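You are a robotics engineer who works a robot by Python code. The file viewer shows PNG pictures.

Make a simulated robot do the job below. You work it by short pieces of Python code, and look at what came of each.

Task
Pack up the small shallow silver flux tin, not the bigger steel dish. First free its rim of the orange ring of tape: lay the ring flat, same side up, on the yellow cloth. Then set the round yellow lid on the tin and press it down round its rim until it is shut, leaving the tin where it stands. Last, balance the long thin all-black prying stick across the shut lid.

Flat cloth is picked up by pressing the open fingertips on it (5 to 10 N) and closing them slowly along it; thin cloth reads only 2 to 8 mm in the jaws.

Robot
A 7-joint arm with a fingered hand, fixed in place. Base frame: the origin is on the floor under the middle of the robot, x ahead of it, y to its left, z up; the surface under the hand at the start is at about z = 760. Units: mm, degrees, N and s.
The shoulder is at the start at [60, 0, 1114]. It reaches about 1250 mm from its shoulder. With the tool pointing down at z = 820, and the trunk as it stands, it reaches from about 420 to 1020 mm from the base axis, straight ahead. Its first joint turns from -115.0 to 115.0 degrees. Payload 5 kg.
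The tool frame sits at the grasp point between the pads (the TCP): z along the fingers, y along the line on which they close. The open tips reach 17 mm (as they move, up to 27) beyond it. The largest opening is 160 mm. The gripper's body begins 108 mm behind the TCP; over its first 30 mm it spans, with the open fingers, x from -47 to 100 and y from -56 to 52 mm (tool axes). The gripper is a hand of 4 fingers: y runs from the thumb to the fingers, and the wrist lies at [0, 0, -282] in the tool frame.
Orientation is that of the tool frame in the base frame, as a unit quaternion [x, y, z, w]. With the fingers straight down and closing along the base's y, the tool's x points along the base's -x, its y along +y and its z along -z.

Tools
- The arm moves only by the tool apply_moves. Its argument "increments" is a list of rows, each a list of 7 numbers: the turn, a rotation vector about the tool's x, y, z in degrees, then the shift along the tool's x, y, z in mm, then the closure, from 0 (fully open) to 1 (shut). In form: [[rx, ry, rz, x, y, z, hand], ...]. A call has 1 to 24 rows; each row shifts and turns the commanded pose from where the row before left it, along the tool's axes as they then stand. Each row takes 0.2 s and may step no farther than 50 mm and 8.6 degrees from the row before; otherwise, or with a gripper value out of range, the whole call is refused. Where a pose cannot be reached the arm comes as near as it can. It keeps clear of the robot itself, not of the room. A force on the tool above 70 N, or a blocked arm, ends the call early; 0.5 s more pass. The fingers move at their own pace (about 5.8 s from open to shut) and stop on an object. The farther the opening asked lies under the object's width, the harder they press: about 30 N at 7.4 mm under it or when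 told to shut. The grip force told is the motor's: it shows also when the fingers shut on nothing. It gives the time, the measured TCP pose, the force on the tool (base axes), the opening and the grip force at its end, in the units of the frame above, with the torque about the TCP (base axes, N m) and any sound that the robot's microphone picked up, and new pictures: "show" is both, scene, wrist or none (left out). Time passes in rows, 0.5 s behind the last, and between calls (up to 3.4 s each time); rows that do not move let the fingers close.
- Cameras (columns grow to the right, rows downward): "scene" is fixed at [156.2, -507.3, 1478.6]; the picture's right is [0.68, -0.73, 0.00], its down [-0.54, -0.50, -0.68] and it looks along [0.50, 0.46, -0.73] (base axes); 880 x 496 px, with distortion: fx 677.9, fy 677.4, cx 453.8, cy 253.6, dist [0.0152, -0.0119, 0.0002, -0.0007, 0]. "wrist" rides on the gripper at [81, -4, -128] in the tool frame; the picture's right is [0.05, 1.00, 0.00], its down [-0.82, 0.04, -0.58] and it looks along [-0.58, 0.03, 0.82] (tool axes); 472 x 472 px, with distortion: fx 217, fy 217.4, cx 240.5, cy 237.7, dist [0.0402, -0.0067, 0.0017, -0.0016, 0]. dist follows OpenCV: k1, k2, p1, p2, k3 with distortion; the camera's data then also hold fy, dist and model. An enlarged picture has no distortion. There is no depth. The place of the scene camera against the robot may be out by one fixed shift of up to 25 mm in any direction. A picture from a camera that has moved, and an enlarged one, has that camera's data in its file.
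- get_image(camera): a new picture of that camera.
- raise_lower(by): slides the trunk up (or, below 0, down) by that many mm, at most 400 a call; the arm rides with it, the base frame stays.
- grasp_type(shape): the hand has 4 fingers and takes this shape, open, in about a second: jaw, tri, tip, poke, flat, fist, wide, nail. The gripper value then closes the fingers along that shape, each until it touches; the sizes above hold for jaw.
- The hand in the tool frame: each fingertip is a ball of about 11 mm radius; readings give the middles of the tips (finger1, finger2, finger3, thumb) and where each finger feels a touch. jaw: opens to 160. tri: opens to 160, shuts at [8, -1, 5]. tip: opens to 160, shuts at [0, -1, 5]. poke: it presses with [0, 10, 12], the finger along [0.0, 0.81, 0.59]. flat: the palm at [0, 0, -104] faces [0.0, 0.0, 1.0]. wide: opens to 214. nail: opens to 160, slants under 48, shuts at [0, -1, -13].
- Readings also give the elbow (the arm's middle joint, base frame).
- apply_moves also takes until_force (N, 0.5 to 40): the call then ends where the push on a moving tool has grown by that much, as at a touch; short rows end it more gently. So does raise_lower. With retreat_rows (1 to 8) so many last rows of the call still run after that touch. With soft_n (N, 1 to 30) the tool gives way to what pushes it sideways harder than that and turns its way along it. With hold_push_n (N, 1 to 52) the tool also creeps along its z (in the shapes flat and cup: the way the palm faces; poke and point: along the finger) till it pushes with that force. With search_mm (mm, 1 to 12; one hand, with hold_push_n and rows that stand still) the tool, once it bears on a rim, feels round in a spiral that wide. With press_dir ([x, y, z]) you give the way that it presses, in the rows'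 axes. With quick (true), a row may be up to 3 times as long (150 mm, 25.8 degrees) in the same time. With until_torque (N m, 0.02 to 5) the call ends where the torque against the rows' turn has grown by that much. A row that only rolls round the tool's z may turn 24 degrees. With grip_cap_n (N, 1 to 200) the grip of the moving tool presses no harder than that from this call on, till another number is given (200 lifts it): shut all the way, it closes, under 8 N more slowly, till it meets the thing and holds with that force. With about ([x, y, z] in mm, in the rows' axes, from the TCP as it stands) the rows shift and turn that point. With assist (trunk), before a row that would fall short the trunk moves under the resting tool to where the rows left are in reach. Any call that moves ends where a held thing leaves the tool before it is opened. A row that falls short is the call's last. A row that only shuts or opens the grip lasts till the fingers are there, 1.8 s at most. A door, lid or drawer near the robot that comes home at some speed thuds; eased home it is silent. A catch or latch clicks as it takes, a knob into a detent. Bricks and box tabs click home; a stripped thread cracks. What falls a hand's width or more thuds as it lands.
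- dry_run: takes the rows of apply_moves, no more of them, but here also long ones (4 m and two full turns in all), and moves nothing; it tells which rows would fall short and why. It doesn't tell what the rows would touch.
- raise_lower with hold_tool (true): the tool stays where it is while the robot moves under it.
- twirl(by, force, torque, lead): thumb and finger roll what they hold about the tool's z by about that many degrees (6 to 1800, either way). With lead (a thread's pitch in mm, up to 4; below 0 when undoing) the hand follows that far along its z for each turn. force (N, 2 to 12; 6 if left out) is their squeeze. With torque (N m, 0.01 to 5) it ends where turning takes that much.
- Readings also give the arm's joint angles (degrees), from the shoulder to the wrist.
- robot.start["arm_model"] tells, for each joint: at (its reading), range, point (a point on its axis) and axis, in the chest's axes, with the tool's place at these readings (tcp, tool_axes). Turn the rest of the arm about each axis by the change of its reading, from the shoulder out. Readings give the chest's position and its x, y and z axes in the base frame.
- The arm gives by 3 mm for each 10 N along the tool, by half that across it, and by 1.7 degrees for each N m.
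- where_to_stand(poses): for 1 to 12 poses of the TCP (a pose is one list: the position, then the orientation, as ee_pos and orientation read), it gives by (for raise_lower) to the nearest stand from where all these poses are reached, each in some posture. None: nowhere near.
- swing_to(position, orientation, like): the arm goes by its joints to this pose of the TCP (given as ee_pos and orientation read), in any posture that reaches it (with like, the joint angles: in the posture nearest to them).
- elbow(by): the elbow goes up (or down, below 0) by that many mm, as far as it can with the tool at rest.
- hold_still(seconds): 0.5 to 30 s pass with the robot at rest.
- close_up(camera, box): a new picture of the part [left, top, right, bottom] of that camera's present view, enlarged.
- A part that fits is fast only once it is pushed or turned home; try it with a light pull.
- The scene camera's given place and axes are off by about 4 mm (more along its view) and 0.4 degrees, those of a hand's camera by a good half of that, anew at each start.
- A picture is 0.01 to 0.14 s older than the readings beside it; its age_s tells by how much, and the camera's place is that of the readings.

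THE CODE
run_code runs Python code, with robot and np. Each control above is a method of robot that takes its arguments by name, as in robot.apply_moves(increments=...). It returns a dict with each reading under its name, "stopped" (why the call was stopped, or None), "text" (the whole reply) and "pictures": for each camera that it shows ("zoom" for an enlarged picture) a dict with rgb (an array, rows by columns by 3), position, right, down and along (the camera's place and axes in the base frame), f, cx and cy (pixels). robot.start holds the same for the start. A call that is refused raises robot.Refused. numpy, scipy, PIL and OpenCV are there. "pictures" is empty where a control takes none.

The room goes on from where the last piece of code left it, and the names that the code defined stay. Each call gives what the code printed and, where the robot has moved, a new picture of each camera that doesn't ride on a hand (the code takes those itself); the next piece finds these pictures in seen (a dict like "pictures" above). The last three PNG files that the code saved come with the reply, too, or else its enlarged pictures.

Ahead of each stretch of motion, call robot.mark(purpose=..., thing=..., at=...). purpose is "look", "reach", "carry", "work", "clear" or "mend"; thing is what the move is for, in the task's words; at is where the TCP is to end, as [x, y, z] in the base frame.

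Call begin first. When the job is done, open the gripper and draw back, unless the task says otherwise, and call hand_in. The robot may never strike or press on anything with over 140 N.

Request:
begin()

```text
The code runs in /workdir/runs/start0.
t: 0.0
ee_pos: [721.0, -149.7, 998.0]
orientation: [0.0, 1.0, 0.001, 0.0]
force: [-0.1, 0.4, -0.2]
moment: [-0.01, 0.0, 0.02]
gripper_width: 159.9
grasp_force: 0.0
shape: jaw
fingertips: [[30.8, 90.3, 6.6], [0.3, 89.6, 6.9], [-29.6, 89.5, 7.0], [0.2, -92.0, 4.5]]
joint angles: [20.2, 30.2, 10.0, 97.6, -6.3, 52.8, -97.8]
elbow: [333.3, -92.5, 1525.9]
trunk travel left (down, up): [-469.0, 521.0]
chest position: [-0.5, -0.3, 1113.8]
chest axes: [[1.0, 0.0002, -0.0001], [-0.0002, 1.0, 0.0], [0.0001, 0.0, 1.0]]
at 0 s; pictures: scene
```

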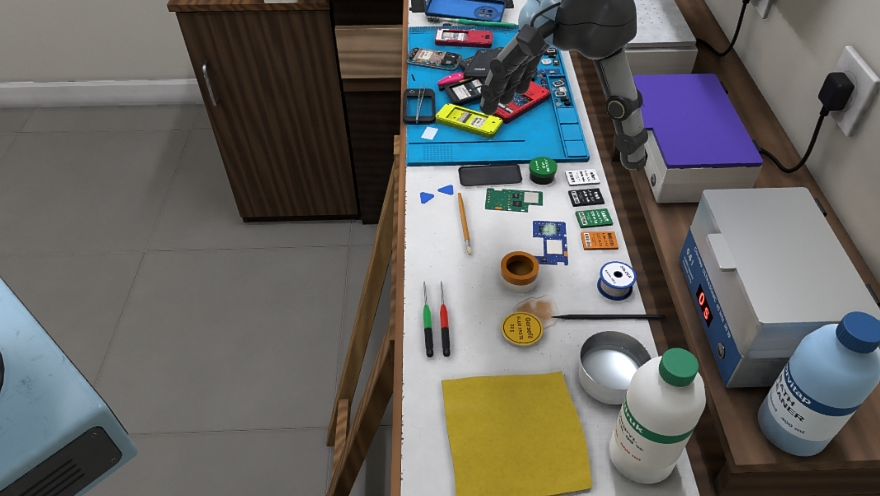

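```python
from PIL import Image
import cv2
print(robot.start.keys())
print(robot.start['text'])
print(robot.start['arm_model'])
for k,v in robot.start['pictures'].items():
    print(k,{a:b for a,b in v.items() if a!='rgb'})
z1=robot.close_up(camera='scene',box=[480,235,600,355])
print(z1['text'])
z1p=z1['pictures']['zoom']
print({a:b for a,b in z1p.items() if a!='rgb'}, z1p['rgb'].shape)
Image.fromarray(z1p['rgb']).save('z1.png')
z2=robot.close_up(camera='scene',box=[520,250,700,410])
z2p=z2['pictures']['zoom']
Image.fromarray(z2p['rgb']).save('z2.png')
w0=robot.get_image(camera='wrist')
w0p=w0['pictures']['wrist']
print({a:b for a,b in w0p.items() if a!='rgb'})
Image.fromarray(w0p['rgb']).resize((944,944),Image.LANCZOS).save('w0.png')
```

```text
dict_keys(['stopped', 'text', 't', 'ee_pos', 'orientation', 'force', 'moment', 'gripper_width', 'grasp_force', 'shape', 'fingertips', 'joint angles', 'elbow', 'trunk travel left (down, up)', 'chest position', 'chest axes', 'pictures', 'arm_model'])
t: 0.0
ee_pos: [721.0, -149.7, 998.0]
orientation: [0.0, 1.0, 0.001, 0.0]
force: [-0.1, 0.4, -0.2]
moment: [-0.01, 0.0, 0.02]
gripper_width: 159.9
grasp_force: 0.0
shape: jaw
fingertips: [[30.8, 90.3, 6.6], [0.3, 89.6, 6.9], [-29.6, 89.5, 7.0], [0.2, -92.0, 4.5]]
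joint angles: [20.2, 30.2, 10.0, 97.6, -6.3, 52.8, -97.8]
elbow: [333.3, -92.5, 1525.9]
trunk travel left (down, up): [-469.0, 521.0]
chest position: [-0.5, -0.3, 1113.8]
chest axes: [[1.0, 0.0002, -0.0001], [-0.0002, 1.0, 0.0], [0.0001, 0.0, 1.0]]
{'at': [20.22, 30.18, 9.96, 97.61, -6.27, 52.75, -97.79], 'range': [[-112.0, 112.0], [-18.0, 155.0], [-147.0, 147.0], [2.0, 147.0], [-164.0, 164.0], [-115.0, 115.0], [-172.0, 172.0]], 'point': [[59.9, 0.0, -99.9], [59.9, 0.0, 0.1], [130.5, -26.0, 129.5], [332.4, -92.4, 410.3], [473.9, -116.5, 355.2], [721.0, -150.3, 165.6], [721.0, -150.3, 95.6]], 'axis': [[0.0001, 0.0, -1.0], [0.3456, 0.9384, 0.0], [0.4717, -0.1737, 0.8645], [0.2002, 0.9759, 0.0869], [0.7887, -0.1079, -0.6052], [0.1355, 0.9908, 0.0], [0.0001, -0.0001, -1.0]], 'slides': [False, False, False, False, False, False, False], 'tcp': [721.0, -150.3, -116.2], 'tool_axes': [[-1.0, -0.0001, -0.0001], [-0.0001, 1.0, -0.0001], [0.0001, -0.0001, -1.0]]}
scene {'position': array([ 156.2, -507.3, 1478.6]), 'right': array([ 0.6787, -0.7344,  0.    ]), 'down': array([-0.5371, -0.4963, -0.682 ]), 'along': array([ 0.5009,  0.4629, -0.7313]), 'f': 677.9, 'cx': 453.8, 'cy': 253.6, 'fy': 677.4, 'dist': array([ 0.0152, -0.0119,  0.0002, -0.0007,  0.    ]), 'model': 'radial', 'age_s': 0.035}
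wrist {'position': array([ 639.9, -153.6, 1125. ]), 'right': array([-5.200e-02,  9.986e-01, -1.000e-04]), 'down': array([0.8157, 0.0426, 0.5768]), 'along': array([ 0.576 ,  0.0299, -0.8168]), 'f': 217.0, 'cx': 240.5, 'cy': 237.7, 'fy': 217.4, 'dist': array([ 0.0402, -0.0067,  0.0017, -0.0016,  0.    ]), 'model': 'radial', 'age_s': 0.036}
4.15 times; it has an f, cx and cy of its own
{'position': array([ 156.2, -507.3, 1478.6]), 'right': array([ 0.6787, -0.7344,  0.    ]), 'down': array([-0.5371, -0.4963, -0.682 ]), 'along': array([ 0.5009,  0.4629, -0.7313]), 'f': 2809.9, 'cx': 82.6, 'cy': 77.0, 'age_s': 0.035} (497, 880, 3)
{'position': array([ 639.9, -153.6, 1125. ]), 'right': array([-5.200e-02,  9.986e-01, -1.000e-04]), 'down': array([0.8157, 0.0426, 0.5768]), 'along': array([ 0.576 ,  0.0299, -0.8168]), 'f': 217.0, 'cx': 240.5, 'cy': 237.7, 'fy': 217.4, 'dist': array([ 0.0402, -0.0067,  0.0017, -0.0016,  0.    ]), 'model': 'radial', 'age_s': 0.036}
at 0 s; pictures: z1.png, z2.png, w0.png
```

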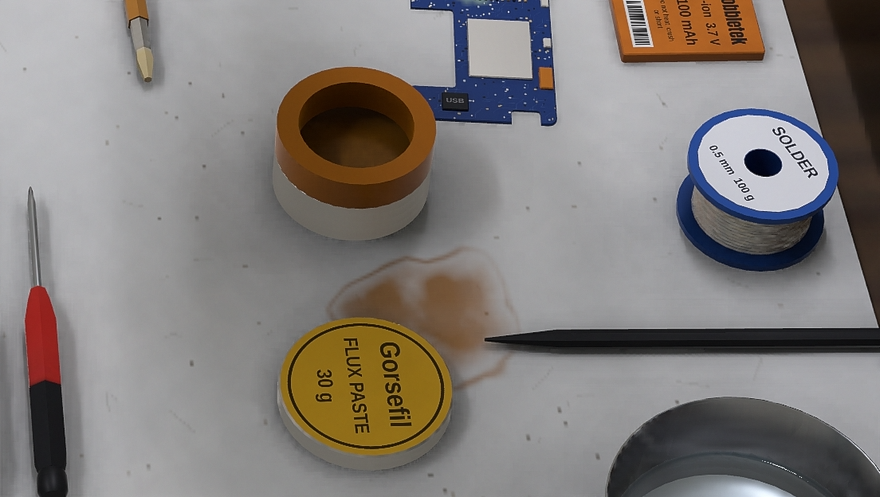

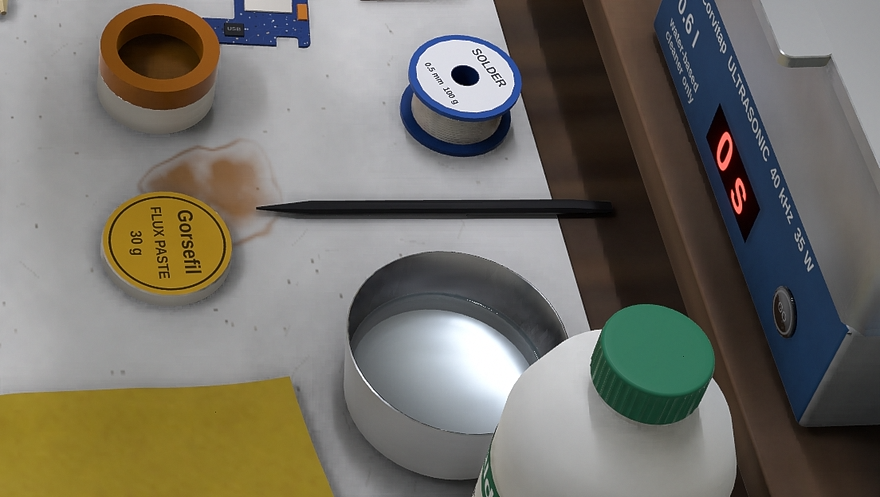

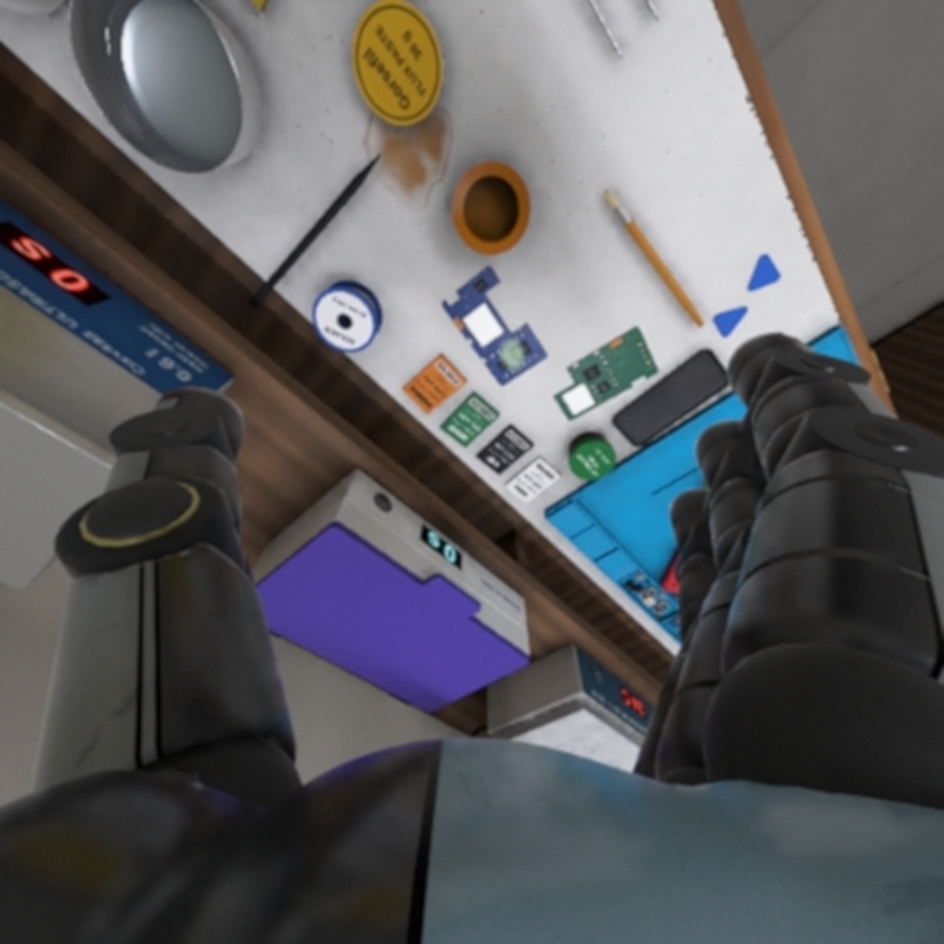

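```python
from scipy.spatial.transform import Rotation as Rot
from scipy.optimize import least_squares
def ray(p,u,v):
    f=p['f'];fy=p.get('fy',f)
    if 'dist' in p and p['dist'] is not None:
        K=np.array([[f,0,p['cx']],[0,fy,p['cy']],[0,0,1]])
        x,y=cv2.undistortPoints(np.array([[[u,v]]],float),K,np.array(p['dist'],float))[0,0]
    else:
        x=(u-p['cx'])/f;y=(v-p['cy'])/fy
    d=x*np.array(p['right'])+y*np.array(p['down'])+np.array(p['along'])
    return np.array(p['position'],float),d/np.linalg.norm(d)
def onz(p,u,v,z):
    o,d=ray(p,u,v);return o+d*(z-o[2])/d[2]
def proj(p,P):
    P=np.atleast_2d(np.array(P,float))-np.array(p['position'])
    x=P@np.array(p['right']);y=P@np.array(p['down']);z=P@np.array(p['along'])
    x=x/z;y=y/z
    if 'dist' in p and p['dist'] is not None:
        k1,k2,p1,p2,k3=p['dist'];r2=x*x+y*y;c=1+k1*r2+k2*r2**2+k3*r2**3
        x,y=x*c+2*p1*x*y+p2*(r2+2*x*x),y*c+p1*(r2+2*y*y)+2*p2*x*y
    return np.stack([p['f']*x+p['cx'],p.get('fy',p['f'])*y+p['cy']],1)
def tri(rays):
    A=np.zeros((3,3));b=np.zeros(3)
    for o,d in rays:
        M=np.eye(3)-np.outer(d,d);A+=M;b+=M@o
    P=np.linalg.solve(A,b)
    return P,[np.linalg.norm(np.cross(P-o,d)) for o,d in rays]
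def zoom(cam,box,name=None):
    r=robot.close_up(camera=cam,box=[int(b) for b in box]);p=r['pictures']['zoom']
    if name: Image.fromarray(p['rgb']).save(name)
    return p
np.set_printoptions(precision=2,suppress=True)
s0=robot.start['pictures']['scene']
sA=zoom('scene',[485,245,560,297],'a.png')
wA=zoom('wrist',[205,65,285,145],'b.png')
wB=zoom('wrist',[110,0,270,160],'c.png')
for p in (sA,wA,wB): print(p['f'],p['cx'],p['cy'],p['rgb'].shape)
print(tri([ray(z1p,356,124),ray(w0p,490.5/2,208/2)]))
print(tri([ray(z1p,366,385),ray(w0p,397/2,62/2)]))
print(tri([ray(z1p,485,340),ray(w0p,380/2,155/2)]))
print(tri([ray(z1p,763,162),ray(w0p,344/2,321/2)]))
print(tri([ray(z2p,613,208),ray(w0p,254/2,304/2)]))
```

```text
6476.6 -216.2 82.4 (497, 880, 3)
1289.2 208.7 1012.0 (472, 472, 3)
650.7 383.6 694.7 (472, 472, 3)
(array([ 665.33, -150.82,  796.36]), [np.float64(5.660837168019225), np.float64(5.660837168019392)])
(array([ 599.25, -209.7 ,  772.99]), [np.float64(6.157057107809622), np.float64(6.157057107809774)])
(array([ 642.75, -224.39,  766.3 ]), [np.float64(5.750137783987443), np.float64(5.750137783987453)])
(array([ 745.68, -256.35,  788.09]), [np.float64(6.326545257817699), np.float64(6.3265452578178545)])
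(array([ 746.42, -334.78,  760.41]), [np.float64(7.8319881236548134), np.float64(7.831988123654914)])
at 0 s; pictures: a.png, b.png, c.png
```

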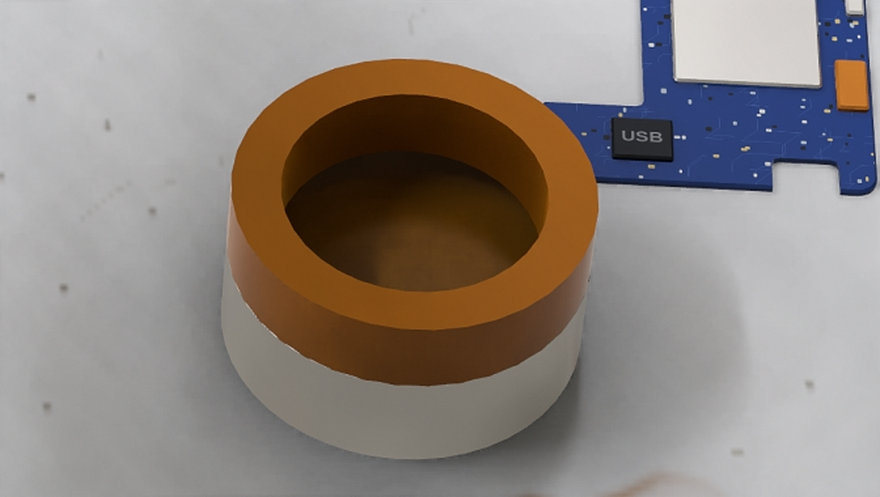

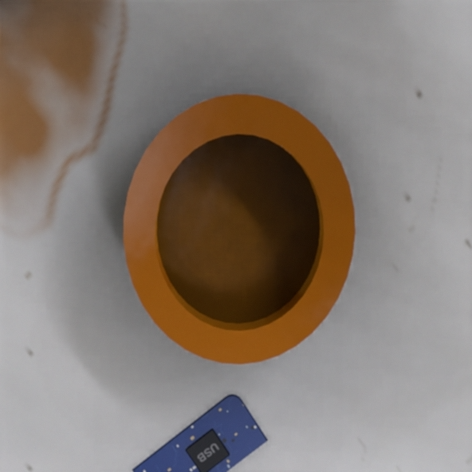

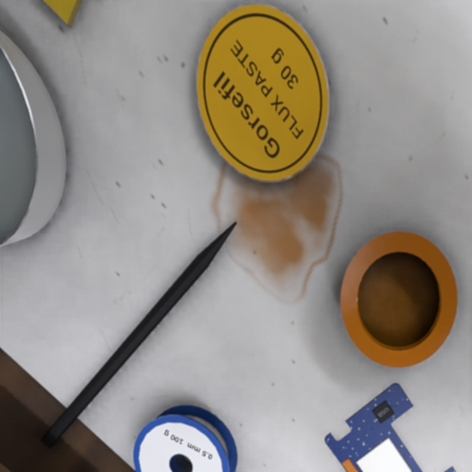

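```python
def ortho(p,x0,x1,y0,y1,z,res=0.25):
    # image: col = -y direction, row = -x direction (x up, y left)
    xs=np.arange(x1,x0,-res);ys=np.arange(y1,y0,-res)
    X,Y=np.meshgrid(xs,ys,indexing='ij')
    uv=proj(p,np.stack([X.ravel(),Y.ravel(),np.full(X.size,z)],1)).astype(np.float32)
    return cv2.remap(p['rgb'],uv[:,0].reshape(X.shape),uv[:,1].reshape(X.shape),cv2.INTER_CUBIC)
def mosaic(ps,*a,**k):
    out=None
    for p in ps:
        o=ortho(p,*a,**k)
        q=dict(p);m=np.zeros_like(p['rgb']);m[3:-3,3:-3]=255;q['rgb']=m
        mk=ortho(q,*a,**k)[...,0]>250
        if out is None: out=np.zeros_like(o)
        out[mk]=o[mk]
    return out
S_t=[zoom('scene',[x,y,x+160,y+90]) for x in (390,540) for y in (150,230,310,400)]
W_t=[zoom('wrist',[x,y,x+100,y+100]) for x in (60,150,240,330) for y in (0,90,180)]
ms=mosaic(S_t,520,900,-400,80,762,res=0.5)
mw=mosaic(W_t,520,900,-400,80,762,res=0.5)
Image.fromarray(ms).save('a.png');Image.fromarray(mw).save('b.png')
sH=zoom('scene',[440,0,700,180],'c.png')
```

```text
at 0 s; pictures: a.png, b.png, c.png
```

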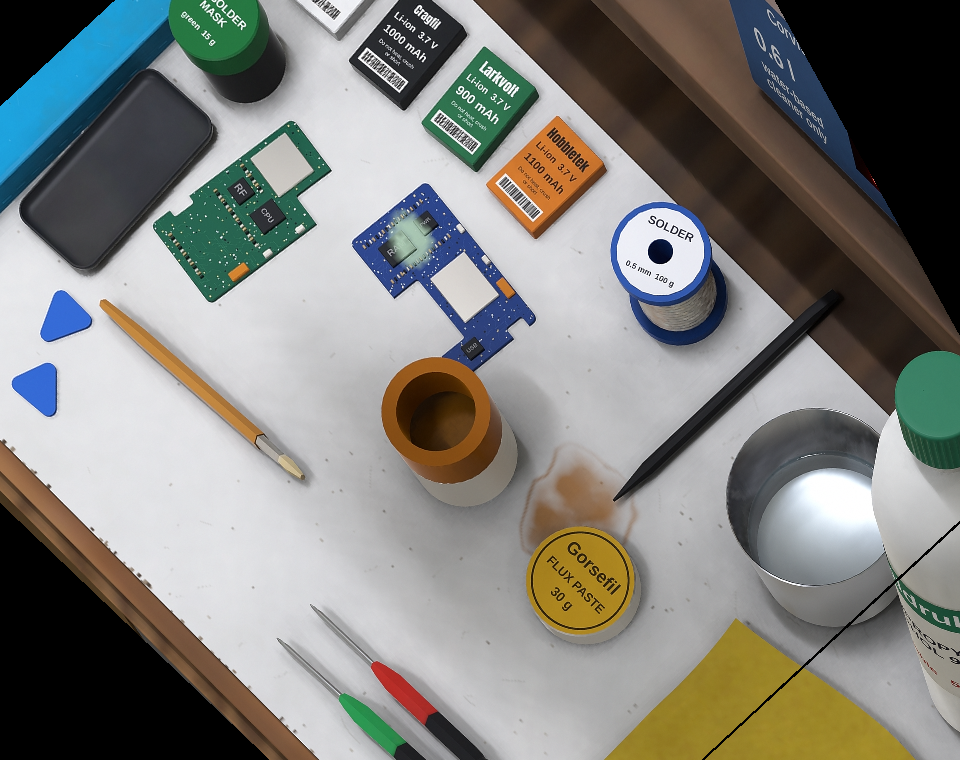

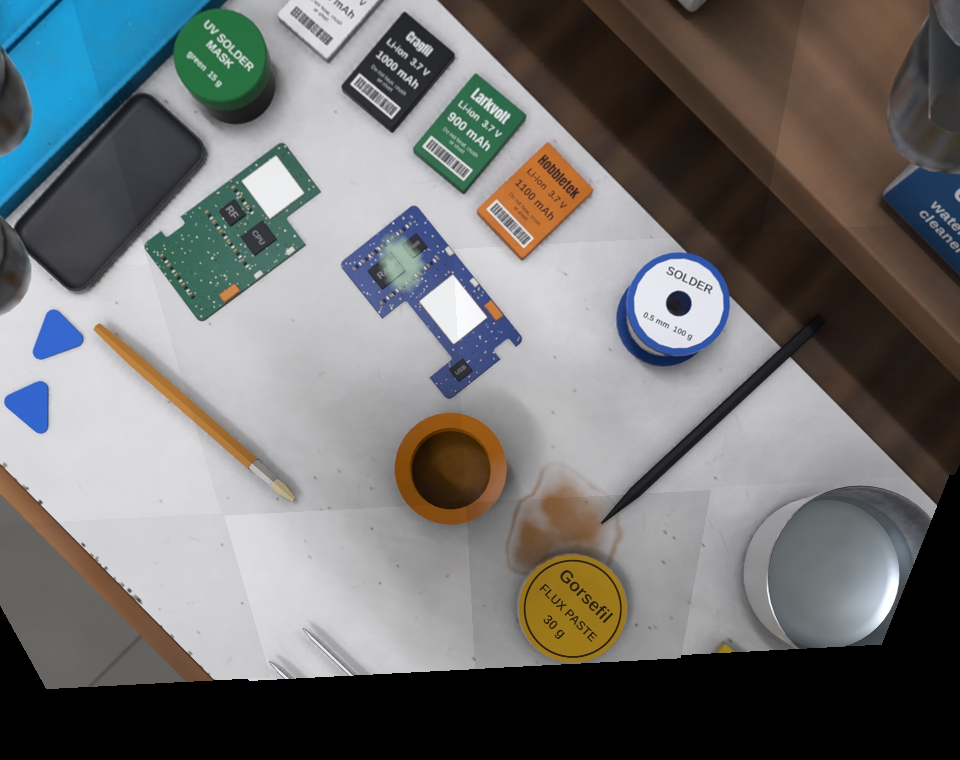

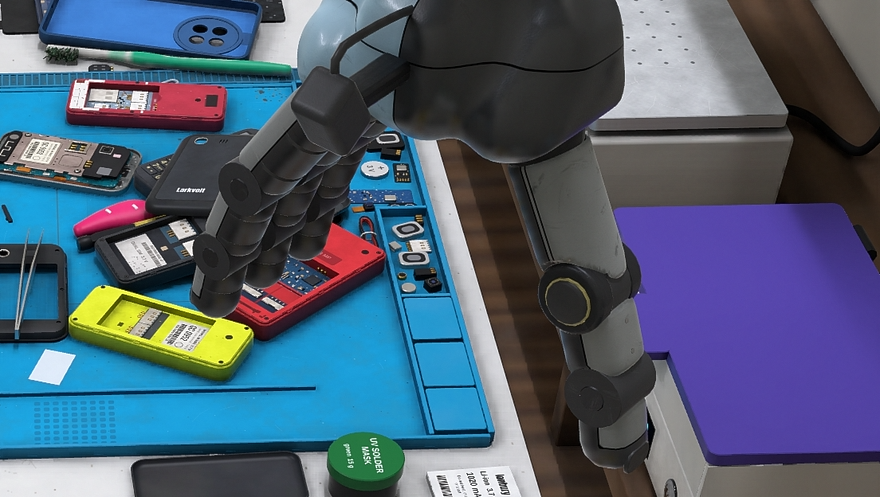

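```python
def pose(r): return np.array(r['ee_pos'],float),Rot.from_quat(r['orientation'])
P0,R0=pose(robot.start)
tips=P0+R0.apply(np.array(robot.start['fingertips']))
print(tips, proj(sH,tips))
sift=cv2.SIFT_create(contrastThreshold=0.01)
def matches(a,b,maxd=60):
    ka,da=sift.detectAndCompute(cv2.cvtColor(a,cv2.COLOR_RGB2GRAY),None)
    kb,db=sift.detectAndCompute(cv2.cvtColor(b,cv2.COLOR_RGB2GRAY),None)
    m=cv2.BFMatcher().knnMatch(da,db,k=2)
    g=np.array([ka[x.queryIdx].pt+kb[x.trainIdx].pt for x,y in m if x.distance<0.75*y.distance])
    return g[np.linalg.norm(g[:,:2]-g[:,2:],axis=1)<maxd]
g=matches(ms,mw,80)
print(len(g))
def o2w(uv,x1,y1,z,res): return np.stack([x1-uv[:,1]*res,y1-uv[:,0]*res,np.full(len(uv),z)],1)
As=o2w(g[:,:2],900,80,762,.5);Aw=o2w(g[:,2:],900,80,762,.5)
Cs=np.array(s0['position']);Cw=np.array(w0p['position'])
ds=As-Cs;ds/=np.linalg.norm(ds,axis=1)[:,None]
dw=Aw-Cw;dw/=np.linalg.norm(dw,axis=1)[:,None]
tipuv=np.array([[217,293],[262,266],[304,238],[616,440]])
dt=np.array([ray(sH,*uv)[1] for uv in tipuv])
def res(x,full=False):
    C=Cs+x[:3];R=Rot.from_rotvec(np.radians(x[3:6]));d=R.apply(ds)
    n=np.cross(d,dw);n/=np.linalg.norm(n,axis=1)[:,None]
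    e=n@(C-Cw)
    et=np.cross(tips-C,R.apply(dt)).ravel()
    if full: return e,et,np.array([tri([(C,a),(Cw,b)])[0] for a,b in zip(d,dw)])
    return np.r_[e/0.3,et/2,x[:3]/15,x[3:6]/0.4]
o=least_squares(res,np.zeros(6),loss='soft_l1');print(o.x)
e,et,PP=res(o.x,True);print(np.median(abs(e)),et)
ok=abs(e)<0.5
print(np.c_[PP,e][ok][::4])
```

```text
[[ 690.2   -59.39  991.58]
 [ 720.7   -60.09  991.28]
 [ 750.6   -60.19  991.18]
 [ 720.8  -241.69  993.32]] [[194.36 301.32]
 [240.02 273.4 ]
 [282.26 246.13]
 [582.64 444.03]]
258
[ 97.16  82.14 -83.19   0.24  -0.07  -0.24]
0.05196035565226009 [  2.6  -11.28  -7.41   2.44  -8.09  -4.49   2.54  -5.58  -1.92  18.2
  -7.84  17.58]
[[ 652.09   21.83  837.81    0.03]
 [ 647.1    15.21  837.88   -0.02]
 [ 621.74   -9.41  837.54    0.07]
 [ 613.07  -18.27  837.68    0.06]
 [ 608.32  -23.76  837.72    0.03]
 [ 805.68  -34.43  837.65    0.01]
 [ 812.26  -50.88  855.96    0.03]
 [ 726.64  -44.53  837.97   -0.18]
 [ 801.62  -61.32  855.83    0.08]
 [ 815.48  -65.68  855.59    0.03]
 [ 814.08  -66.94  855.77   -0.02]
 [ 752.73  -57.42  838.23   -0.14]
 [ 763.14  -63.26  839.73   -0.16]
 [ 743.99  -63.9   838.59   -0.02]
 [ 762.29  -67.83  838.25    0.18]
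 [ 751.41  -75.51  837.49    0.08]
 [ 749.24  -87.11  837.29    0.03]
 [ 741.56 -104.39  837.93   -0.03]
 [ 731.21 -111.54  838.15   -0.04]
 [ 743.24 -113.8   838.13   -0.  ]
 [ 816.78 -117.53  840.24    0.05]
 [ 812.21 -120.95  840.52    0.05]
 [ 814.45 -124.42  840.4     0.02]
 [ 822.32 -129.14  840.4     0.08]
 [ 758.46 -131.58  838.08    0.09]
 [ 821.71 -135.07  840.64   -0.06]
 [ 786.56 -136.69  840.43    0.02]
 [ 789.85 -139.46  840.47   -0.01]
 [ 796.9  -143.78  840.2    -0.07]
 [ 778.2  -148.09  840.48   -0.  ]
 [ 760.08 -148.58  835.94   -0.13]
 [ 700.17 -152.1   838.82    0.05]
 [ 731.68 -154.29  838.07    0.05]
 [ 792.3  -158.74  840.26    0.01]
 [ 799.17 -160.38  840.21   -0.04]
 [ 761.93 -161.84  840.35    0.  ]
 [ 764.98 -165.    840.34    0.01]
 [ 707.93 -168.33  836.97   -0.01]
 [ 709.93 -169.58  837.27   -0.49]
 [ 752.35 -172.18  840.25   -0.03]
 [ 758.64 -175.4   840.23    0.09]
 [ 777.62 -177.07  839.81   -0.06]
 [ 776.27 -178.61  840.32    0.05]
 [ 763.91 -181.63  840.46    0.07]
 [ 764.72 -184.78  840.32    0.05]
 [ 610.89 -185.98  842.87    0.  ]
 [ 595.3  -189.32  842.93    0.25]
 [ 606.79 -190.19  842.88    0.03]
 [ 617.46 -192.3   842.77   -0.01]
 [ 603.98 -193.72  842.84    0.01]
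 [ 600.1  -196.51  842.86   -0.05]
 [ 605.59 -205.89  842.86    0.07]
 [ 600.68 -206.85  842.87    0.01]
 [ 629.27 -208.32  837.75   -0.11]
 [ 629.15 -214.64  837.7    -0.36]
 [ 719.69 -231.37  857.68    0.09]
 [ 709.16 -232.71  857.65    0.02]
 [ 597.46 -228.15  837.25    0.03]
 [ 725.24 -242.37  857.75    0.04]]
at 0 s; pictures: none, as the robot has not moved
```

```python
def res(x,full=False):
    C=Cs+x[:3];R=Rot.from_rotvec(np.radians(x[3:6]));d=R.apply(ds)
    n=np.cross(d,dw);n/=np.linalg.norm(n,axis=1)[:,None]
    e=n@(C-Cw)/np.linalg.norm(C-Cw)*np.linalg.norm(Cs-Cw)
    et=np.cross(tips-C,R.apply(dt)).ravel()
    if full: return e,et,np.array([tri([(C,a),(Cw,b)])[0] for a,b in zip(d,dw)])
    return np.r_[e[ok]/0.6,et/2,x[:3]/15,x[3:6]/0.4]
o=least_squares(res,np.zeros(6),loss='soft_l1');print(o.x)
e,et,PP=res(o.x,True);print(np.median(abs(e)),et)
print(np.c_[PP,e][ok][::8])
```

```text
[  2.43  16.36 -15.81   0.16  -0.04  -0.24]
0.0715626139527479 [-0.49 -0.12 -0.66 -0.69  0.58 -0.29 -0.52  0.64 -0.07 -0.64  1.41 -0.02]
[[ 655.1    65.05  767.01   -0.  ]
 [ 617.28   26.08  766.76    0.09]
 [ 600.54    8.19  767.02    0.05]
 [ 854.77  -25.52  789.59    0.09]
 [ 841.46  -38.56  789.5     0.16]
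 [ 856.98  -45.57  789.43    0.03]
 [ 793.49  -40.99  769.46   -0.18]
 [ 792.42  -46.69  767.63    0.26]
 [ 776.13  -70.75  766.51    0.06]
 [ 753.63 -101.2   767.67   -0.03]
 [ 860.26 -108.66  770.24    0.09]
 [ 857.34 -117.24  770.46    0.05]
 [ 787.58 -126.17  767.61    0.13]
 [ 822.58 -132.54  770.54    0.04]
 [ 835.45 -141.37  770.27   -0.08]
 [ 789.58 -147.35  764.98   -0.16]
 [ 754.2  -154.46  767.66    0.06]
 [ 838.26 -162.05  770.31   -0.06]
 [ 795.67 -167.8   770.5     0.  ]
 [ 727.11 -173.5   766.7    -0.63]
 [ 787.77 -180.75  770.38    0.09]
 [ 809.73 -184.76  770.5     0.04]
 [ 795.34 -192.44  770.51    0.04]
 [ 584.35 -198.06  773.78    0.36]
 [ 611.95 -201.78  773.58    0.  ]
 [ 590.33 -207.02  773.69   -0.04]
 [ 591.07 -219.89  773.72    0.03]
 [ 626.51 -229.6   767.28   -0.47]
 [ 726.15 -252.1   792.19   -0.03]
 [ 746.17 -264.13  792.31   -0.03]]
at 0 s; pictures: none, as the robot has not moved
```

```python
SC=o.x.copy()
def cs(p,x=None):
    x=SC if x is None else x
    q=dict(p);R=Rot.from_rotvec(np.radians(x[3:6]))
    q['position']=np.array(p['position'])+x[:3]
    for k in('right','down','along'): q[k]=R.apply(np.array(p[k]))
    return q
print('ring top',tri([ray(cs(sA),415,193),ray(wA,239,231)]))
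print('lid top',tri([ray(cs(z1p),366,385),ray(wB,262.5,94)]))
print('stick tip',tri([ray(cs(z1p),485,340),ray(wB,236,222)]))
print('stick end',tri([ray(cs(z2p),613,208),ray(wB,46,443)]))
for uv in [(442,380),(562,372),(592,489),(456,496)]: print('cloth',onz(cs(s0),*uv,766))
print('bottle base',onz(cs(s0),645,452,766))
for z in (880,900,920,940): print('cap',onz(cs(s0),680,362,z))
print('dish',onz(cs(z2p),458,343,800),onz(cs(z2p),347,330,800))
sL=zoom('scene',[490,305,562,352],'a.png')
sS=zoom('scene',[545,295,675,340],'b.png')
sC=zoom('scene',[400,330,720,496],'c.png')
```

```text
ring top (array([ 662.92, -146.06,  794.75]), [np.float64(0.32074102445505726), np.float64(0.32074102445485747)])
lid top (array([ 596.64, -204.61,  774.52]), [np.float64(0.3477745971572954), np.float64(0.3477745971573897)])
stick tip (array([ 638.59, -219.14,  769.45]), [np.float64(0.09073322558407682), np.float64(0.09073322558405987)])
stick end (array([ 739.14, -327.41,  767.82]), [np.float64(0.6021039868442445), np.float64(0.6021039868442102)])
cloth [ 476.59 -178.92  766.  ]
cloth [ 582.77 -278.29  766.  ]
cloth [ 485.75 -388.59  766.  ]
cloth [ 382.7  -287.32  766.  ]
bottle base [ 560.31 -407.54  766.  ]
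cap [ 604.62 -394.83  880.  ]
cap [ 589.32 -398.12  900.  ]
cap [ 574.01 -401.42  920.  ]
cap [ 558.71 -404.72  940.  ]
dish [ 617.38 -325.4   800.  ] [ 594.1  -291.25  800.  ]
at 0 s; pictures: a.png, b.png, c.png
```

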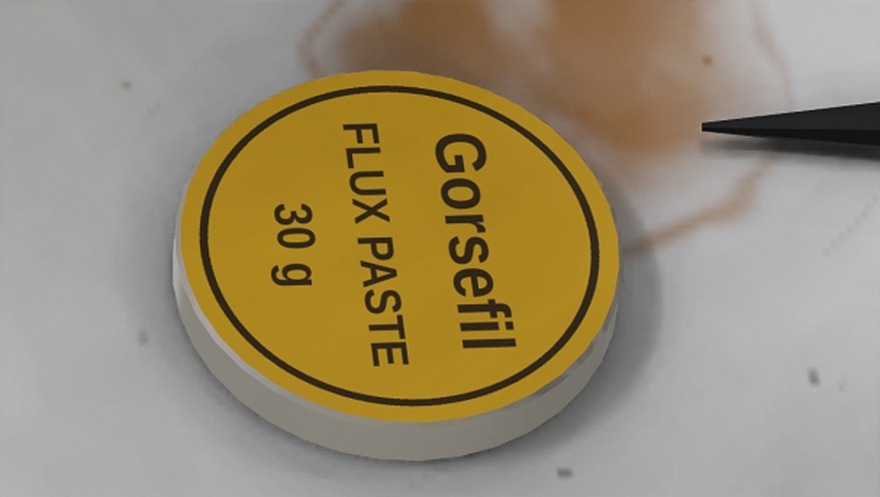

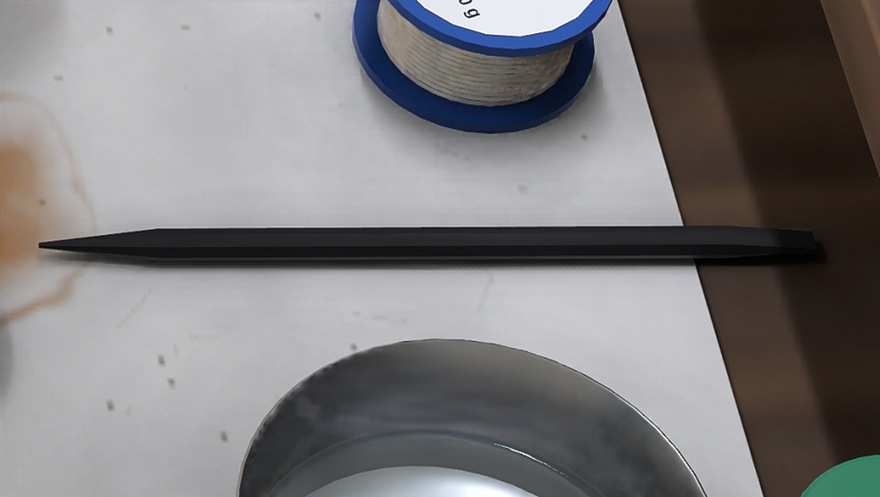

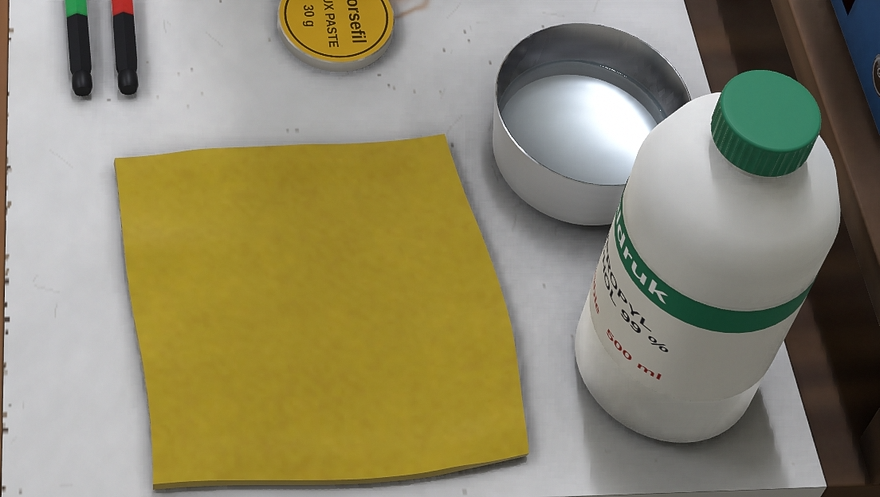

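```python
from scipy.spatial.transform import Slerp
RD=Rot.from_quat([0,1,0,0])
def Ryaw(a): return Rot.from_euler('z',a,degrees=True)*RD
cmd={'P':P0.copy(),'R':R0,'h':0.0}
last=robot.start
def brief(r):
    print({k:r[k] for k in r if k not in('text','pictures','chest axes','elbow','trunk travel left (down, up)')})
def rows_for(Ps,Rs,hs):
    P,R=cmd['P'],cmd['R'];rows=[]
    for p,r,h in zip(Ps,Rs,hs):
        rows.append([*map(float,np.degrees((R.inv()*r).as_rotvec())),*map(float,R.inv().apply(p-P)),float(h)]);P,R=p,r
    return rows
def run(Ps,Rs,hs,**k):
    global last
    r=robot.apply_moves(increments=rows_for(Ps,Rs,hs),**k);last=r
    cmd.update(P=np.array(Ps[-1],float),R=Rs[-1],h=hs[-1])
    brief(r);return r
def ease(n):
    t=np.arange(1,n+1)/n;return t*t*(3-2*t)
def line(P,R=None,h=None,n=8,smooth=True):
    R=cmd['R'] if R is None else R;h=cmd['h'] if h is None else h
    s=ease(n) if smooth else np.arange(1,n+1)/n
    sl=Slerp([0,1],Rot.concatenate([cmd['R'],R]))
    return [cmd['P']+(np.array(P,float)-cmd['P'])*a for a in s],[sl(min(a,1)) for a in s],[h]*n
def H(w): return 1-w/160
robot.mark(purpose='reach',thing='orange ring of tape',at=[671,-146,795])
r=robot.grasp_type(shape='tri');brief(r)
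r=run(*line([671,-146,850],Ryaw(0),H(76),n=14),show='both')
print(r['text'])
w1=r['pictures']['wrist'];r1=r
Image.fromarray(w1['rgb']).resize((944,944),Image.LANCZOS).save('a.png')
```

```text
{'stopped': None, 't': 0.9, 'ee_pos': [720.9, -149.9, 998.1], 'orientation': [0.0, 1.0, 0.001, 0.0], 'force': [-0.1, 0.8, -0.1], 'moment': [0.01, 0.04, 0.01], 'gripper_width': 159.9, 'grasp_force': 0.0, 'shape': 'tri', 'fingertips': [[30.8, 90.3, 6.6], [0.3, 89.6, 6.9], [-30.3, 123.8, -14.4], [-0.4, -93.1, 4.6]], 'joint angles': [20.2, 30.2, 10.0, 97.6, -6.3, 52.8, -97.8], 'chest position': [-0.5, -0.3, 1113.8]}
{'stopped': None, 't': 4.1, 'ee_pos': [670.3, -146.4, 850.0], 'orientation': [0.0, 1.0, 0.001, 0.0], 'force': [-0.4, 0.4, -0.5], 'moment': [-0.03, -0.02, -0.01], 'gripper_width': 75.7, 'grasp_force': 0.0, 'shape': 'tri', 'fingertips': [[30.2, 47.8, 5.8], [-0.1, 47.9, 5.9], [-29.5, 122.8, -13.4], [0.3, -51.0, 3.9]], 'joint angles': [20.2, 37.0, 8.5, 109.0, -9.0, 34.6, -95.9], "joints allow a turn about the tool's z of": [330.0, -120.0], 'chest position': [-0.5, -0.3, 1113.8]}
t: 4.1
ee_pos: [670.3, -146.4, 850.0]
orientation: [0.0, 1.0, 0.001, 0.0]
force: [-0.4, 0.4, -0.5]
moment: [-0.03, -0.02, -0.01]
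gripper_width: 75.7
grasp_force: 0.0
shape: tri
fingertips: [[30.2, 47.8, 5.8], [-0.1, 47.9, 5.9], [-29.5, 122.8, -13.4], [0.3, -51.0, 3.9]]
joint angles: [20.2, 37.0, 8.5, 109.0, -9.0, 34.6, -95.9]
elbow: [376.6, -111.1, 1486.5]
joints allow a turn about the tool's z of: [330.0, -120.0]
trunk travel left (down, up): [-469.0, 521.0]
chest position: [-0.5, -0.3, 1113.8]
chest axes: [[1.0, 0.0, -0.0001], [0.0, 1.0, 0.0], [0.0001, 0.0, 1.0]]
at 4 s; pictures: scene, a.png
```

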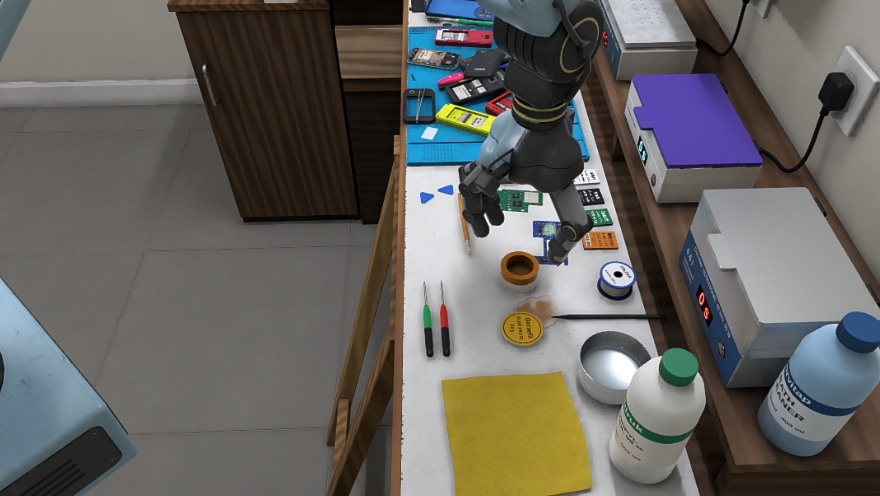

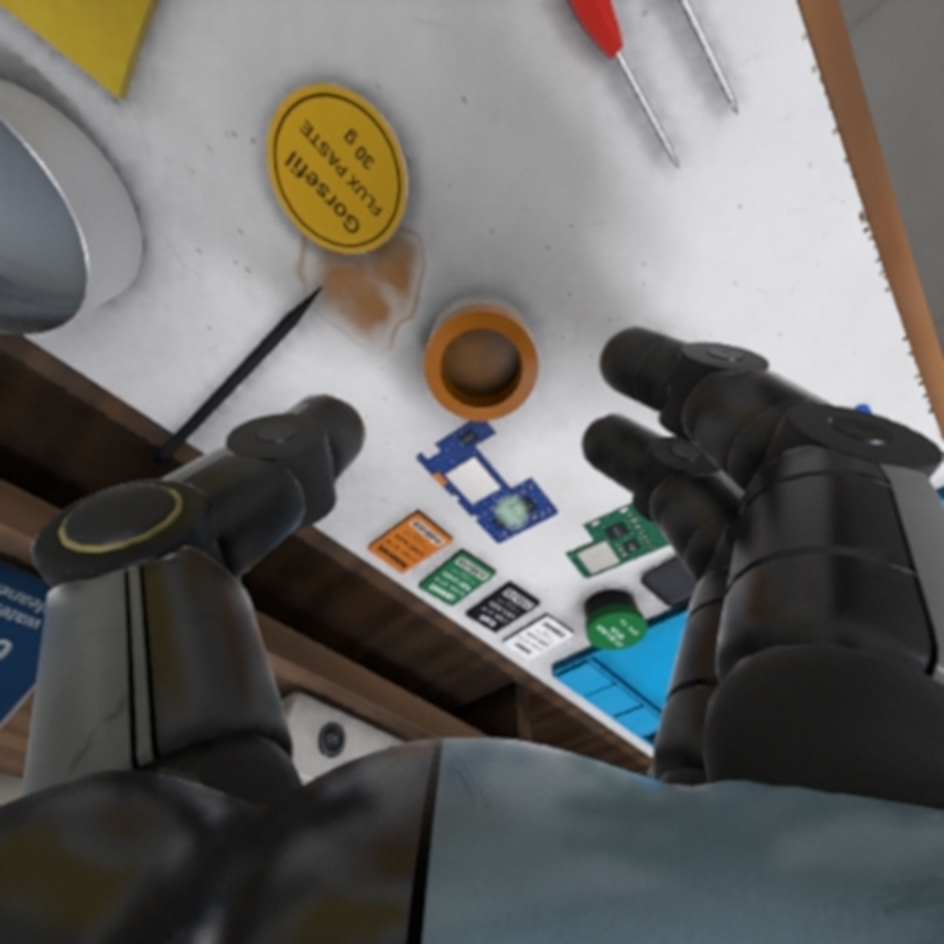

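```python
W1_t=[zoom('wrist',[x,y,x+110,y+110]) for x in (50,150,250,350) for y in (0,100,200)]
wR1=zoom('wrist',[200,138,282,220],'a.png')
wL1=zoom('wrist',[120,35,220,135],'b.png')
wS1=zoom('wrist',[60,125,180,245])
box=(520,900,-400,80,766)
ms=mosaic([cs(p) for p in S_t],*box,res=0.25)
m0=mosaic(W_t,*box,res=0.25)
m1=mosaic(W1_t,*box,res=0.25)
Image.fromarray(m1).resize((960,760),Image.LANCZOS).save('c.png')
def gray(a): return cv2.cvtColor(a,cv2.COLOR_RGB2GRAY)
def track(a,b,pts,w=14,s=16):
    out=[];A=gray(a).astype(np.float32);B=gray(b).astype(np.float32)
    for x,y in pts.astype(int):
        if min(x,y)<w+s+1 or x>A.shape[1]-w-s-2 or y>A.shape[0]-w-s-2: out.append([0,0,0]);continue
        c=cv2.matchTemplate(B[y-w-s:y+w+s+1,x-w-s:x+w+s+1],A[y-w:y+w+1,x-w:x+w+1],cv2.TM_CCOEFF_NORMED)
        j,i=np.unravel_index(c.argmax(),c.shape)
        if i in(0,2*s) or j in(0,2*s): out.append([0,0,0]);continue
        dx=(c[j,i-1]-c[j,i+1])/(2*(c[j,i-1]-2*c[j,i]+c[j,i+1])-1e-9);dy=(c[j-1,i]-c[j+1,i])/(2*(c[j-1,i]-2*c[j,i]+c[j+1,i])-1e-9)
        out.append([x+i-s+dx,y+j-s+dy,c[j,i]])
    return np.array(out)
pts=cv2.goodFeaturesToTrack(cv2.GaussianBlur(gray(m0),(0,0),1.5),900,0.003,12,blockSize=7)[:,0].round()
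t1=track(m0,m1,pts);ts=track(m0,ms,pts,s=34)
good=(t1[:,2]>0.9)&(ts[:,2]>0.85);print(good.sum())
def dirs(uv,C):
    A=o2w(uv,900,80,766,.25)-C;return A/np.linalg.norm(A,axis=1)[:,None]
C1=np.array(W1_t[0]['position']);Csc=cs(s0)['position']
print(C1,w1['position'],W_t[0]['position'])
D0=dirs(pts[good],Cw);D1=dirs(t1[good,:2],C1);DS=dirs(ts[good,:2],Csc)
for a,b,c in list(zip(D0,D1,DS))[::6]:
    p,e=tri([(Cw,a),(C1,b)]);q,f=tri([(Cw,a),(Csc,c)]);u,v=tri([(C1,b),(Csc,c)])
    print(p,round(e[0],2),q,round(f[0],2),u,round(v[0],2))
```

```text
331
[ 589.5 -149.5  978.6] [ 589.5 -149.5  978.6] [ 639.9 -153.6 1125. ]
[ 857.79 -125.87  768.39] 0.07 [ 856.5  -126.09  770.47] 0.02 [ 857.17 -125.74  769.31] 0.37
[ 852.15 -158.92  768.28] 0.04 [ 850.82 -158.92  770.46] 0.03 [ 851.18 -158.72  769.54] 0.4
[ 859.24 -100.3   768.44] 0.07 [ 857.99 -100.61  770.37] 0.08 [ 858.57 -100.25  769.33] 0.32
[605.13  13.97 764.4 ] 0.04 [605.32  12.88 766.92] 0.05 [604.99  12.29 767.18] 0.37
[ 843.47 -160.91  768.25] 0.04 [ 842.23 -160.92  770.45] 0.02 [ 842.66 -160.71  769.46] 0.43
[ 756.8  -159.17  765.1 ] 0.1 [ 755.91 -159.25  767.9 ] 0.04 [ 755.81 -159.05  767.24] 0.54
[ 821.88 -162.39  768.2 ] 0.06 [ 820.65 -162.39  770.62] 0.01 [ 820.97 -162.17  769.64] 0.46
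[780.8  -67.75 765.19] 0.06 [779.91 -68.37 767.52] 0.01 [779.73 -68.29 767.06] 0.45
[ 812.17 -155.44  768.24] 0.05 [ 811.01 -155.47  770.62] 0.01 [ 811.15 -155.29  769.81] 0.45
[ 828.59 -135.8   768.2 ] 0.06 [ 827.38 -135.98  770.49] 0.01 [ 827.86 -135.69  769.4 ] 0.43
[ 859.02 -123.14  768.4 ] 0.07 [ 857.73 -123.37  770.48] 0.02 [ 858.43 -123.02  769.3 ] 0.37
[ 834.54 -160.92  768.23] 0.04 [ 833.27 -160.91  770.55] 0.0 [ 833.59 -160.72  769.61] 0.44
[776.79 -72.65 764.57] 0.03 [776.04 -73.12 766.55] 0.01 [775.47 -73.3  766.64] 0.37
[627.72  36.96 764.63] 0.02 [627.76  35.84 766.92] 0.07 [627.42  35.33 767.07] 0.39
[ 846.18 -150.99  768.28] 0.03 [ 844.87 -151.01  770.48] 0.04 [ 845.13 -150.84  769.64] 0.4
[ 780.88 -136.1   765.02] 0.1 [ 779.99 -136.34  767.38] 0.04 [ 780.21 -136.07  766.47] 0.47
[ 607.23 -204.99  770.73] 0.08 [ 607.46 -204.62  773.7 ] 0.01 [ 607.28 -204.38  773.54] 0.31
[ 597.33 -220.62  770.25] 0.1 [ 597.67 -220.02  773.73] 0.02 [ 597.54 -219.71  773.42] 0.34
[ 814.91 -196.19  768.24] 0.04 [ 813.81 -195.96  770.44] 0.01 [ 813.92 -195.83  769.72] 0.41
[ 806.75 -204.17  768.15] 0.03 [ 805.64 -203.86  770.52] 0.0 [ 805.68 -203.74  769.81] 0.45
[793.61 -34.52 766.28] 0.07 [792.73 -35.29 768.38] 0.0 [794.22 -34.13 766.17] 0.4
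[ 600.29 -211.47  770.4 ] 0.07 [ 600.6  -210.97  773.72] 0.02 [ 600.42 -210.71  773.54] 0.33
[ 749.25 -164.29  765.25] 0.23 [ 748.39 -164.47  768.13] 0.05 [ 748.65 -164.05  767.01] 0.57
[ 760.   -110.68  765.99] 0.07 [ 759.18 -111.03  768.43] 0.01 [ 758.72 -111.03  768.28] 0.45
[ 764.67 -151.11  764.79] 0.14 [ 763.68 -151.28  767.68] 0.02 [ 763.71 -151.    766.84] 0.55
[ 812.18 -192.22  768.22] 0.04 [ 811.07 -192.    770.44] 0.04 [ 811.09 -191.88  769.8 ] 0.4
[ 588.21 -194.16  770.49] 0.09 [ 588.61 -193.85  773.72] 0.02 [ 588.46 -193.61  773.61] 0.26
[ 590.69 -204.77  770.53] 0.09 [ 591.04 -204.35  773.71] 0.05 [ 590.92 -204.08  773.53] 0.26
[ 806.73 -197.95  768.19] 0.03 [ 805.62 -197.67  770.49] 0.03 [ 805.59 -197.56  769.87] 0.42
[611.41  21.47 764.46] 0.04 [611.55  20.37 766.91] 0.06 [611.23  19.82 767.11] 0.39
[805.42 -38.05 765.6 ] 0.07 [804.47 -38.78 767.68] 0.02 [806.19 -37.54 765.31] 0.38
[ 783.61 -115.39  765.09] 0.02 [ 782.63 -115.66  767.56] 0.0 [ 782.31 -115.65  767.21] 0.46
[587.52  -1.47 764.08] 0.06 [587.91  -2.7  767.14] 0.03 [587.59  -3.35 767.44] 0.39
[769.2  -58.96 764.76] 0.04 [768.5  -59.4  766.65] 0.03 [766.66 -60.45 768.27] 0.31
[ 790.71 -194.97  767.9 ] 0.06 [ 789.62 -194.73  770.45] 0.0 [ 789.67 -194.57  769.68] 0.48
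[808.07 -36.18 765.27] 0.08 [807.13 -36.95 767.35] 0.01 [809.6  -35.25 764.22] 0.37
[ 869.7  -146.72  767.64] 0.06 [ 870.58 -146.7   766.13] 0.09 [ 870.17 -146.79  766.88] 0.35
[ 768.77 -109.12  765.23] 0.04 [ 767.85 -109.45  767.76] 0.02 [ 767.26 -109.54  767.73] 0.45
[ 776.65 -105.08  764.93] 0.02 [ 775.7  -105.42  767.42] 0.02 [ 775.15 -105.51  767.33] 0.45
[602.86  11.23 764.36] 0.03 [603.07  10.14 766.91] 0.06 [602.74   9.56 767.18] 0.37
[ 774.53 -127.25  765.92] 0.01 [ 770.59 -128.02  776.45] 0.01 [ 768.66 -128.22  775.67] 1.97
[623.96  34.22 764.59] 0.02 [624.04  33.04 766.85] 0.02 [623.64  32.39 767.18] 0.31
[ 797.32 -195.71  768.12] 0.04 [ 796.29 -195.48  770.44] 0.0 [ 796.31 -195.35  769.77] 0.44
[ 823.35 -126.96  767.26] 0.14 [ 822.04 -127.44  770.16] 0.21 [ 823.7  -126.68  767.76] 0.63
[842.8  -18.44 764.56] 0.02 [841.88 -19.12 766.24] 0.03 [844.82 -17.25 763.06] 0.23
[ 618.68 -251.66  763.21] 0.13 [ 618.79 -250.81  766.72] 0.0 [ 618.73 -250.44  766.15] 0.43
[ 779.06 -122.63  765.82] 0.1 [ 778.1  -122.91  768.24] 0.05 [ 777.97 -122.73  767.69] 0.43
[ 781.52 -127.96  765.94] 0.04 [ 780.6  -128.18  768.32] 0.01 [ 780.48 -128.07  767.78] 0.46
[ 766.68 -130.43  765.48] 0.03 [ 765.78 -130.59  767.94] 0.04 [ 765.28 -130.62  767.83] 0.43
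[ 768.61 -113.93  765.68] 0.03 [ 767.74 -114.21  768.08] 0.02 [ 767.2  -114.28  768.02] 0.43
[ 807.77 -213.96  767.07] 0.11 [ 807.83 -214.08  766.77] 0.06 [ 808.04 -213.96  766.66] 0.12
[ 807.13 -173.03  768.35] 0.16 [ 804.37 -171.7   771.37] 1.57 [ 799.9  -172.46  774.88] 0.32
[ 859.23 -136.04  760.18] 1.2 [ 861.31 -139.71  762.75] 3.93 [ 882.37 -133.08  743.65] 1.82
[776.19 -63.76 766.14] 0.02 [775.45 -64.31 768.15] 0.03 [775.06 -64.41 768.02] 0.39
[ 649.5  -180.26  766.  ] 0.01 [ 649.67 -180.41  767.59] 0.34 [ 649.53 -180.37  767.4 ] 0.5
[ 813.02 -160.88  762.33] 0.45 [ 810.62 -160.97  766.57] 0.41 [ 811.01 -160.25  764.99] 0.5
at 4 s; pictures: a.png, b.png, c.png
```

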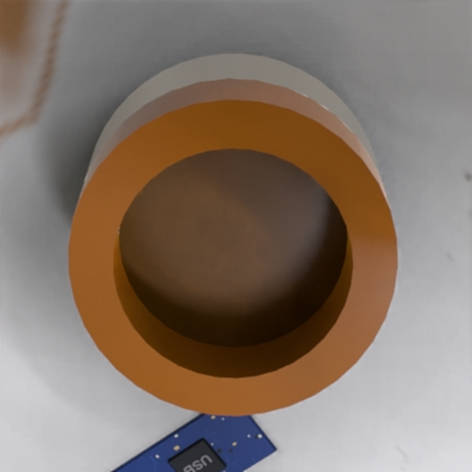

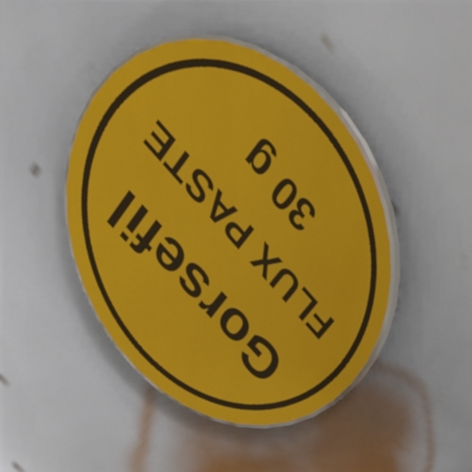

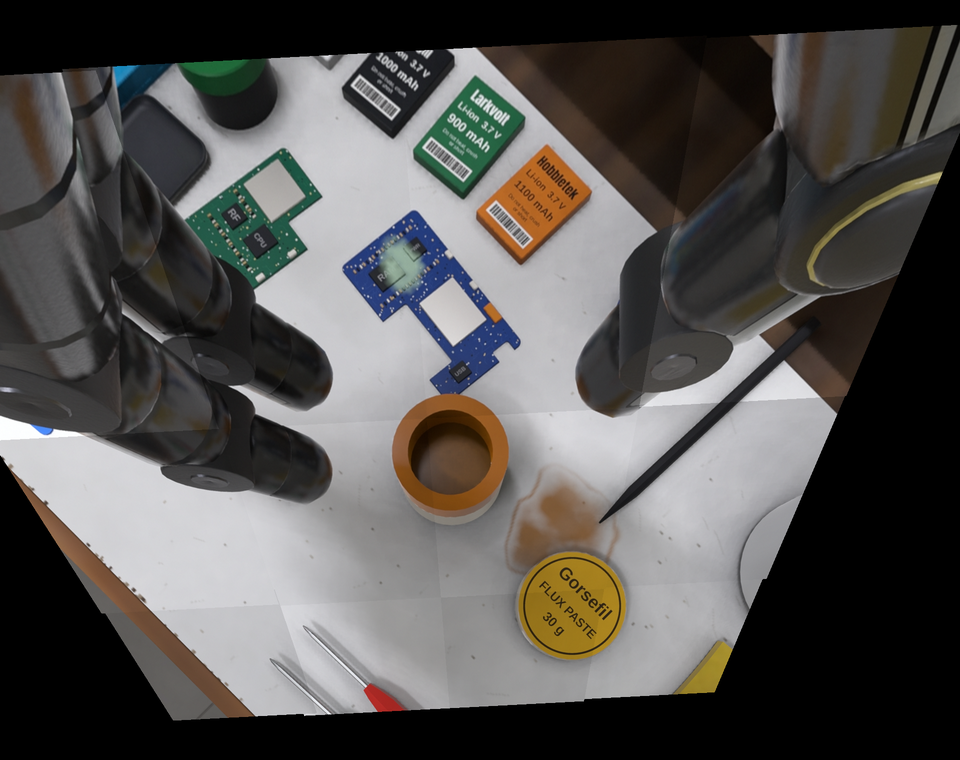

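```python
P1,R1=pose(r1)
tips1=P1+R1.apply(np.array(r1['fingertips']))
sF1=zoom('scene',[450,195,600,300])
wF1=zoom('wrist',[270,145,390,265])
wT1=zoom('wrist',[100,175,200,275])
def drawballs(p,T,name,rad=11,k=2):
    im=cv2.resize(p['rgb'],None,fx=k,fy=k,interpolation=cv2.INTER_CUBIC)
    im=(255*(im/255.)**0.6).astype(np.uint8)
    for t in T:
        d=t-p['position'];L=np.linalg.norm(d);d/=L
        a=np.cross(d,[0,0,1.]);a/=np.linalg.norm(a);b=np.cross(d,a)
        th=np.linspace(0,2*np.pi,60)
        uv=(proj(p,t+rad*(np.outer(np.cos(th),a)+np.outer(np.sin(th),b)))+.5)*k-.5
        cv2.polylines(im,[(uv*16).astype(np.int32)],True,(255,0,0),1,cv2.LINE_AA,4)
    Image.fromarray(im).save(name)
drawballs(cs(sF1),tips1,'a.png',k=1.5);drawballs(wF1,tips1,'b.png');drawballs(wT1,tips1,'c.png')
```

```text
at 4 s; pictures: a.png, b.png, c.png
```

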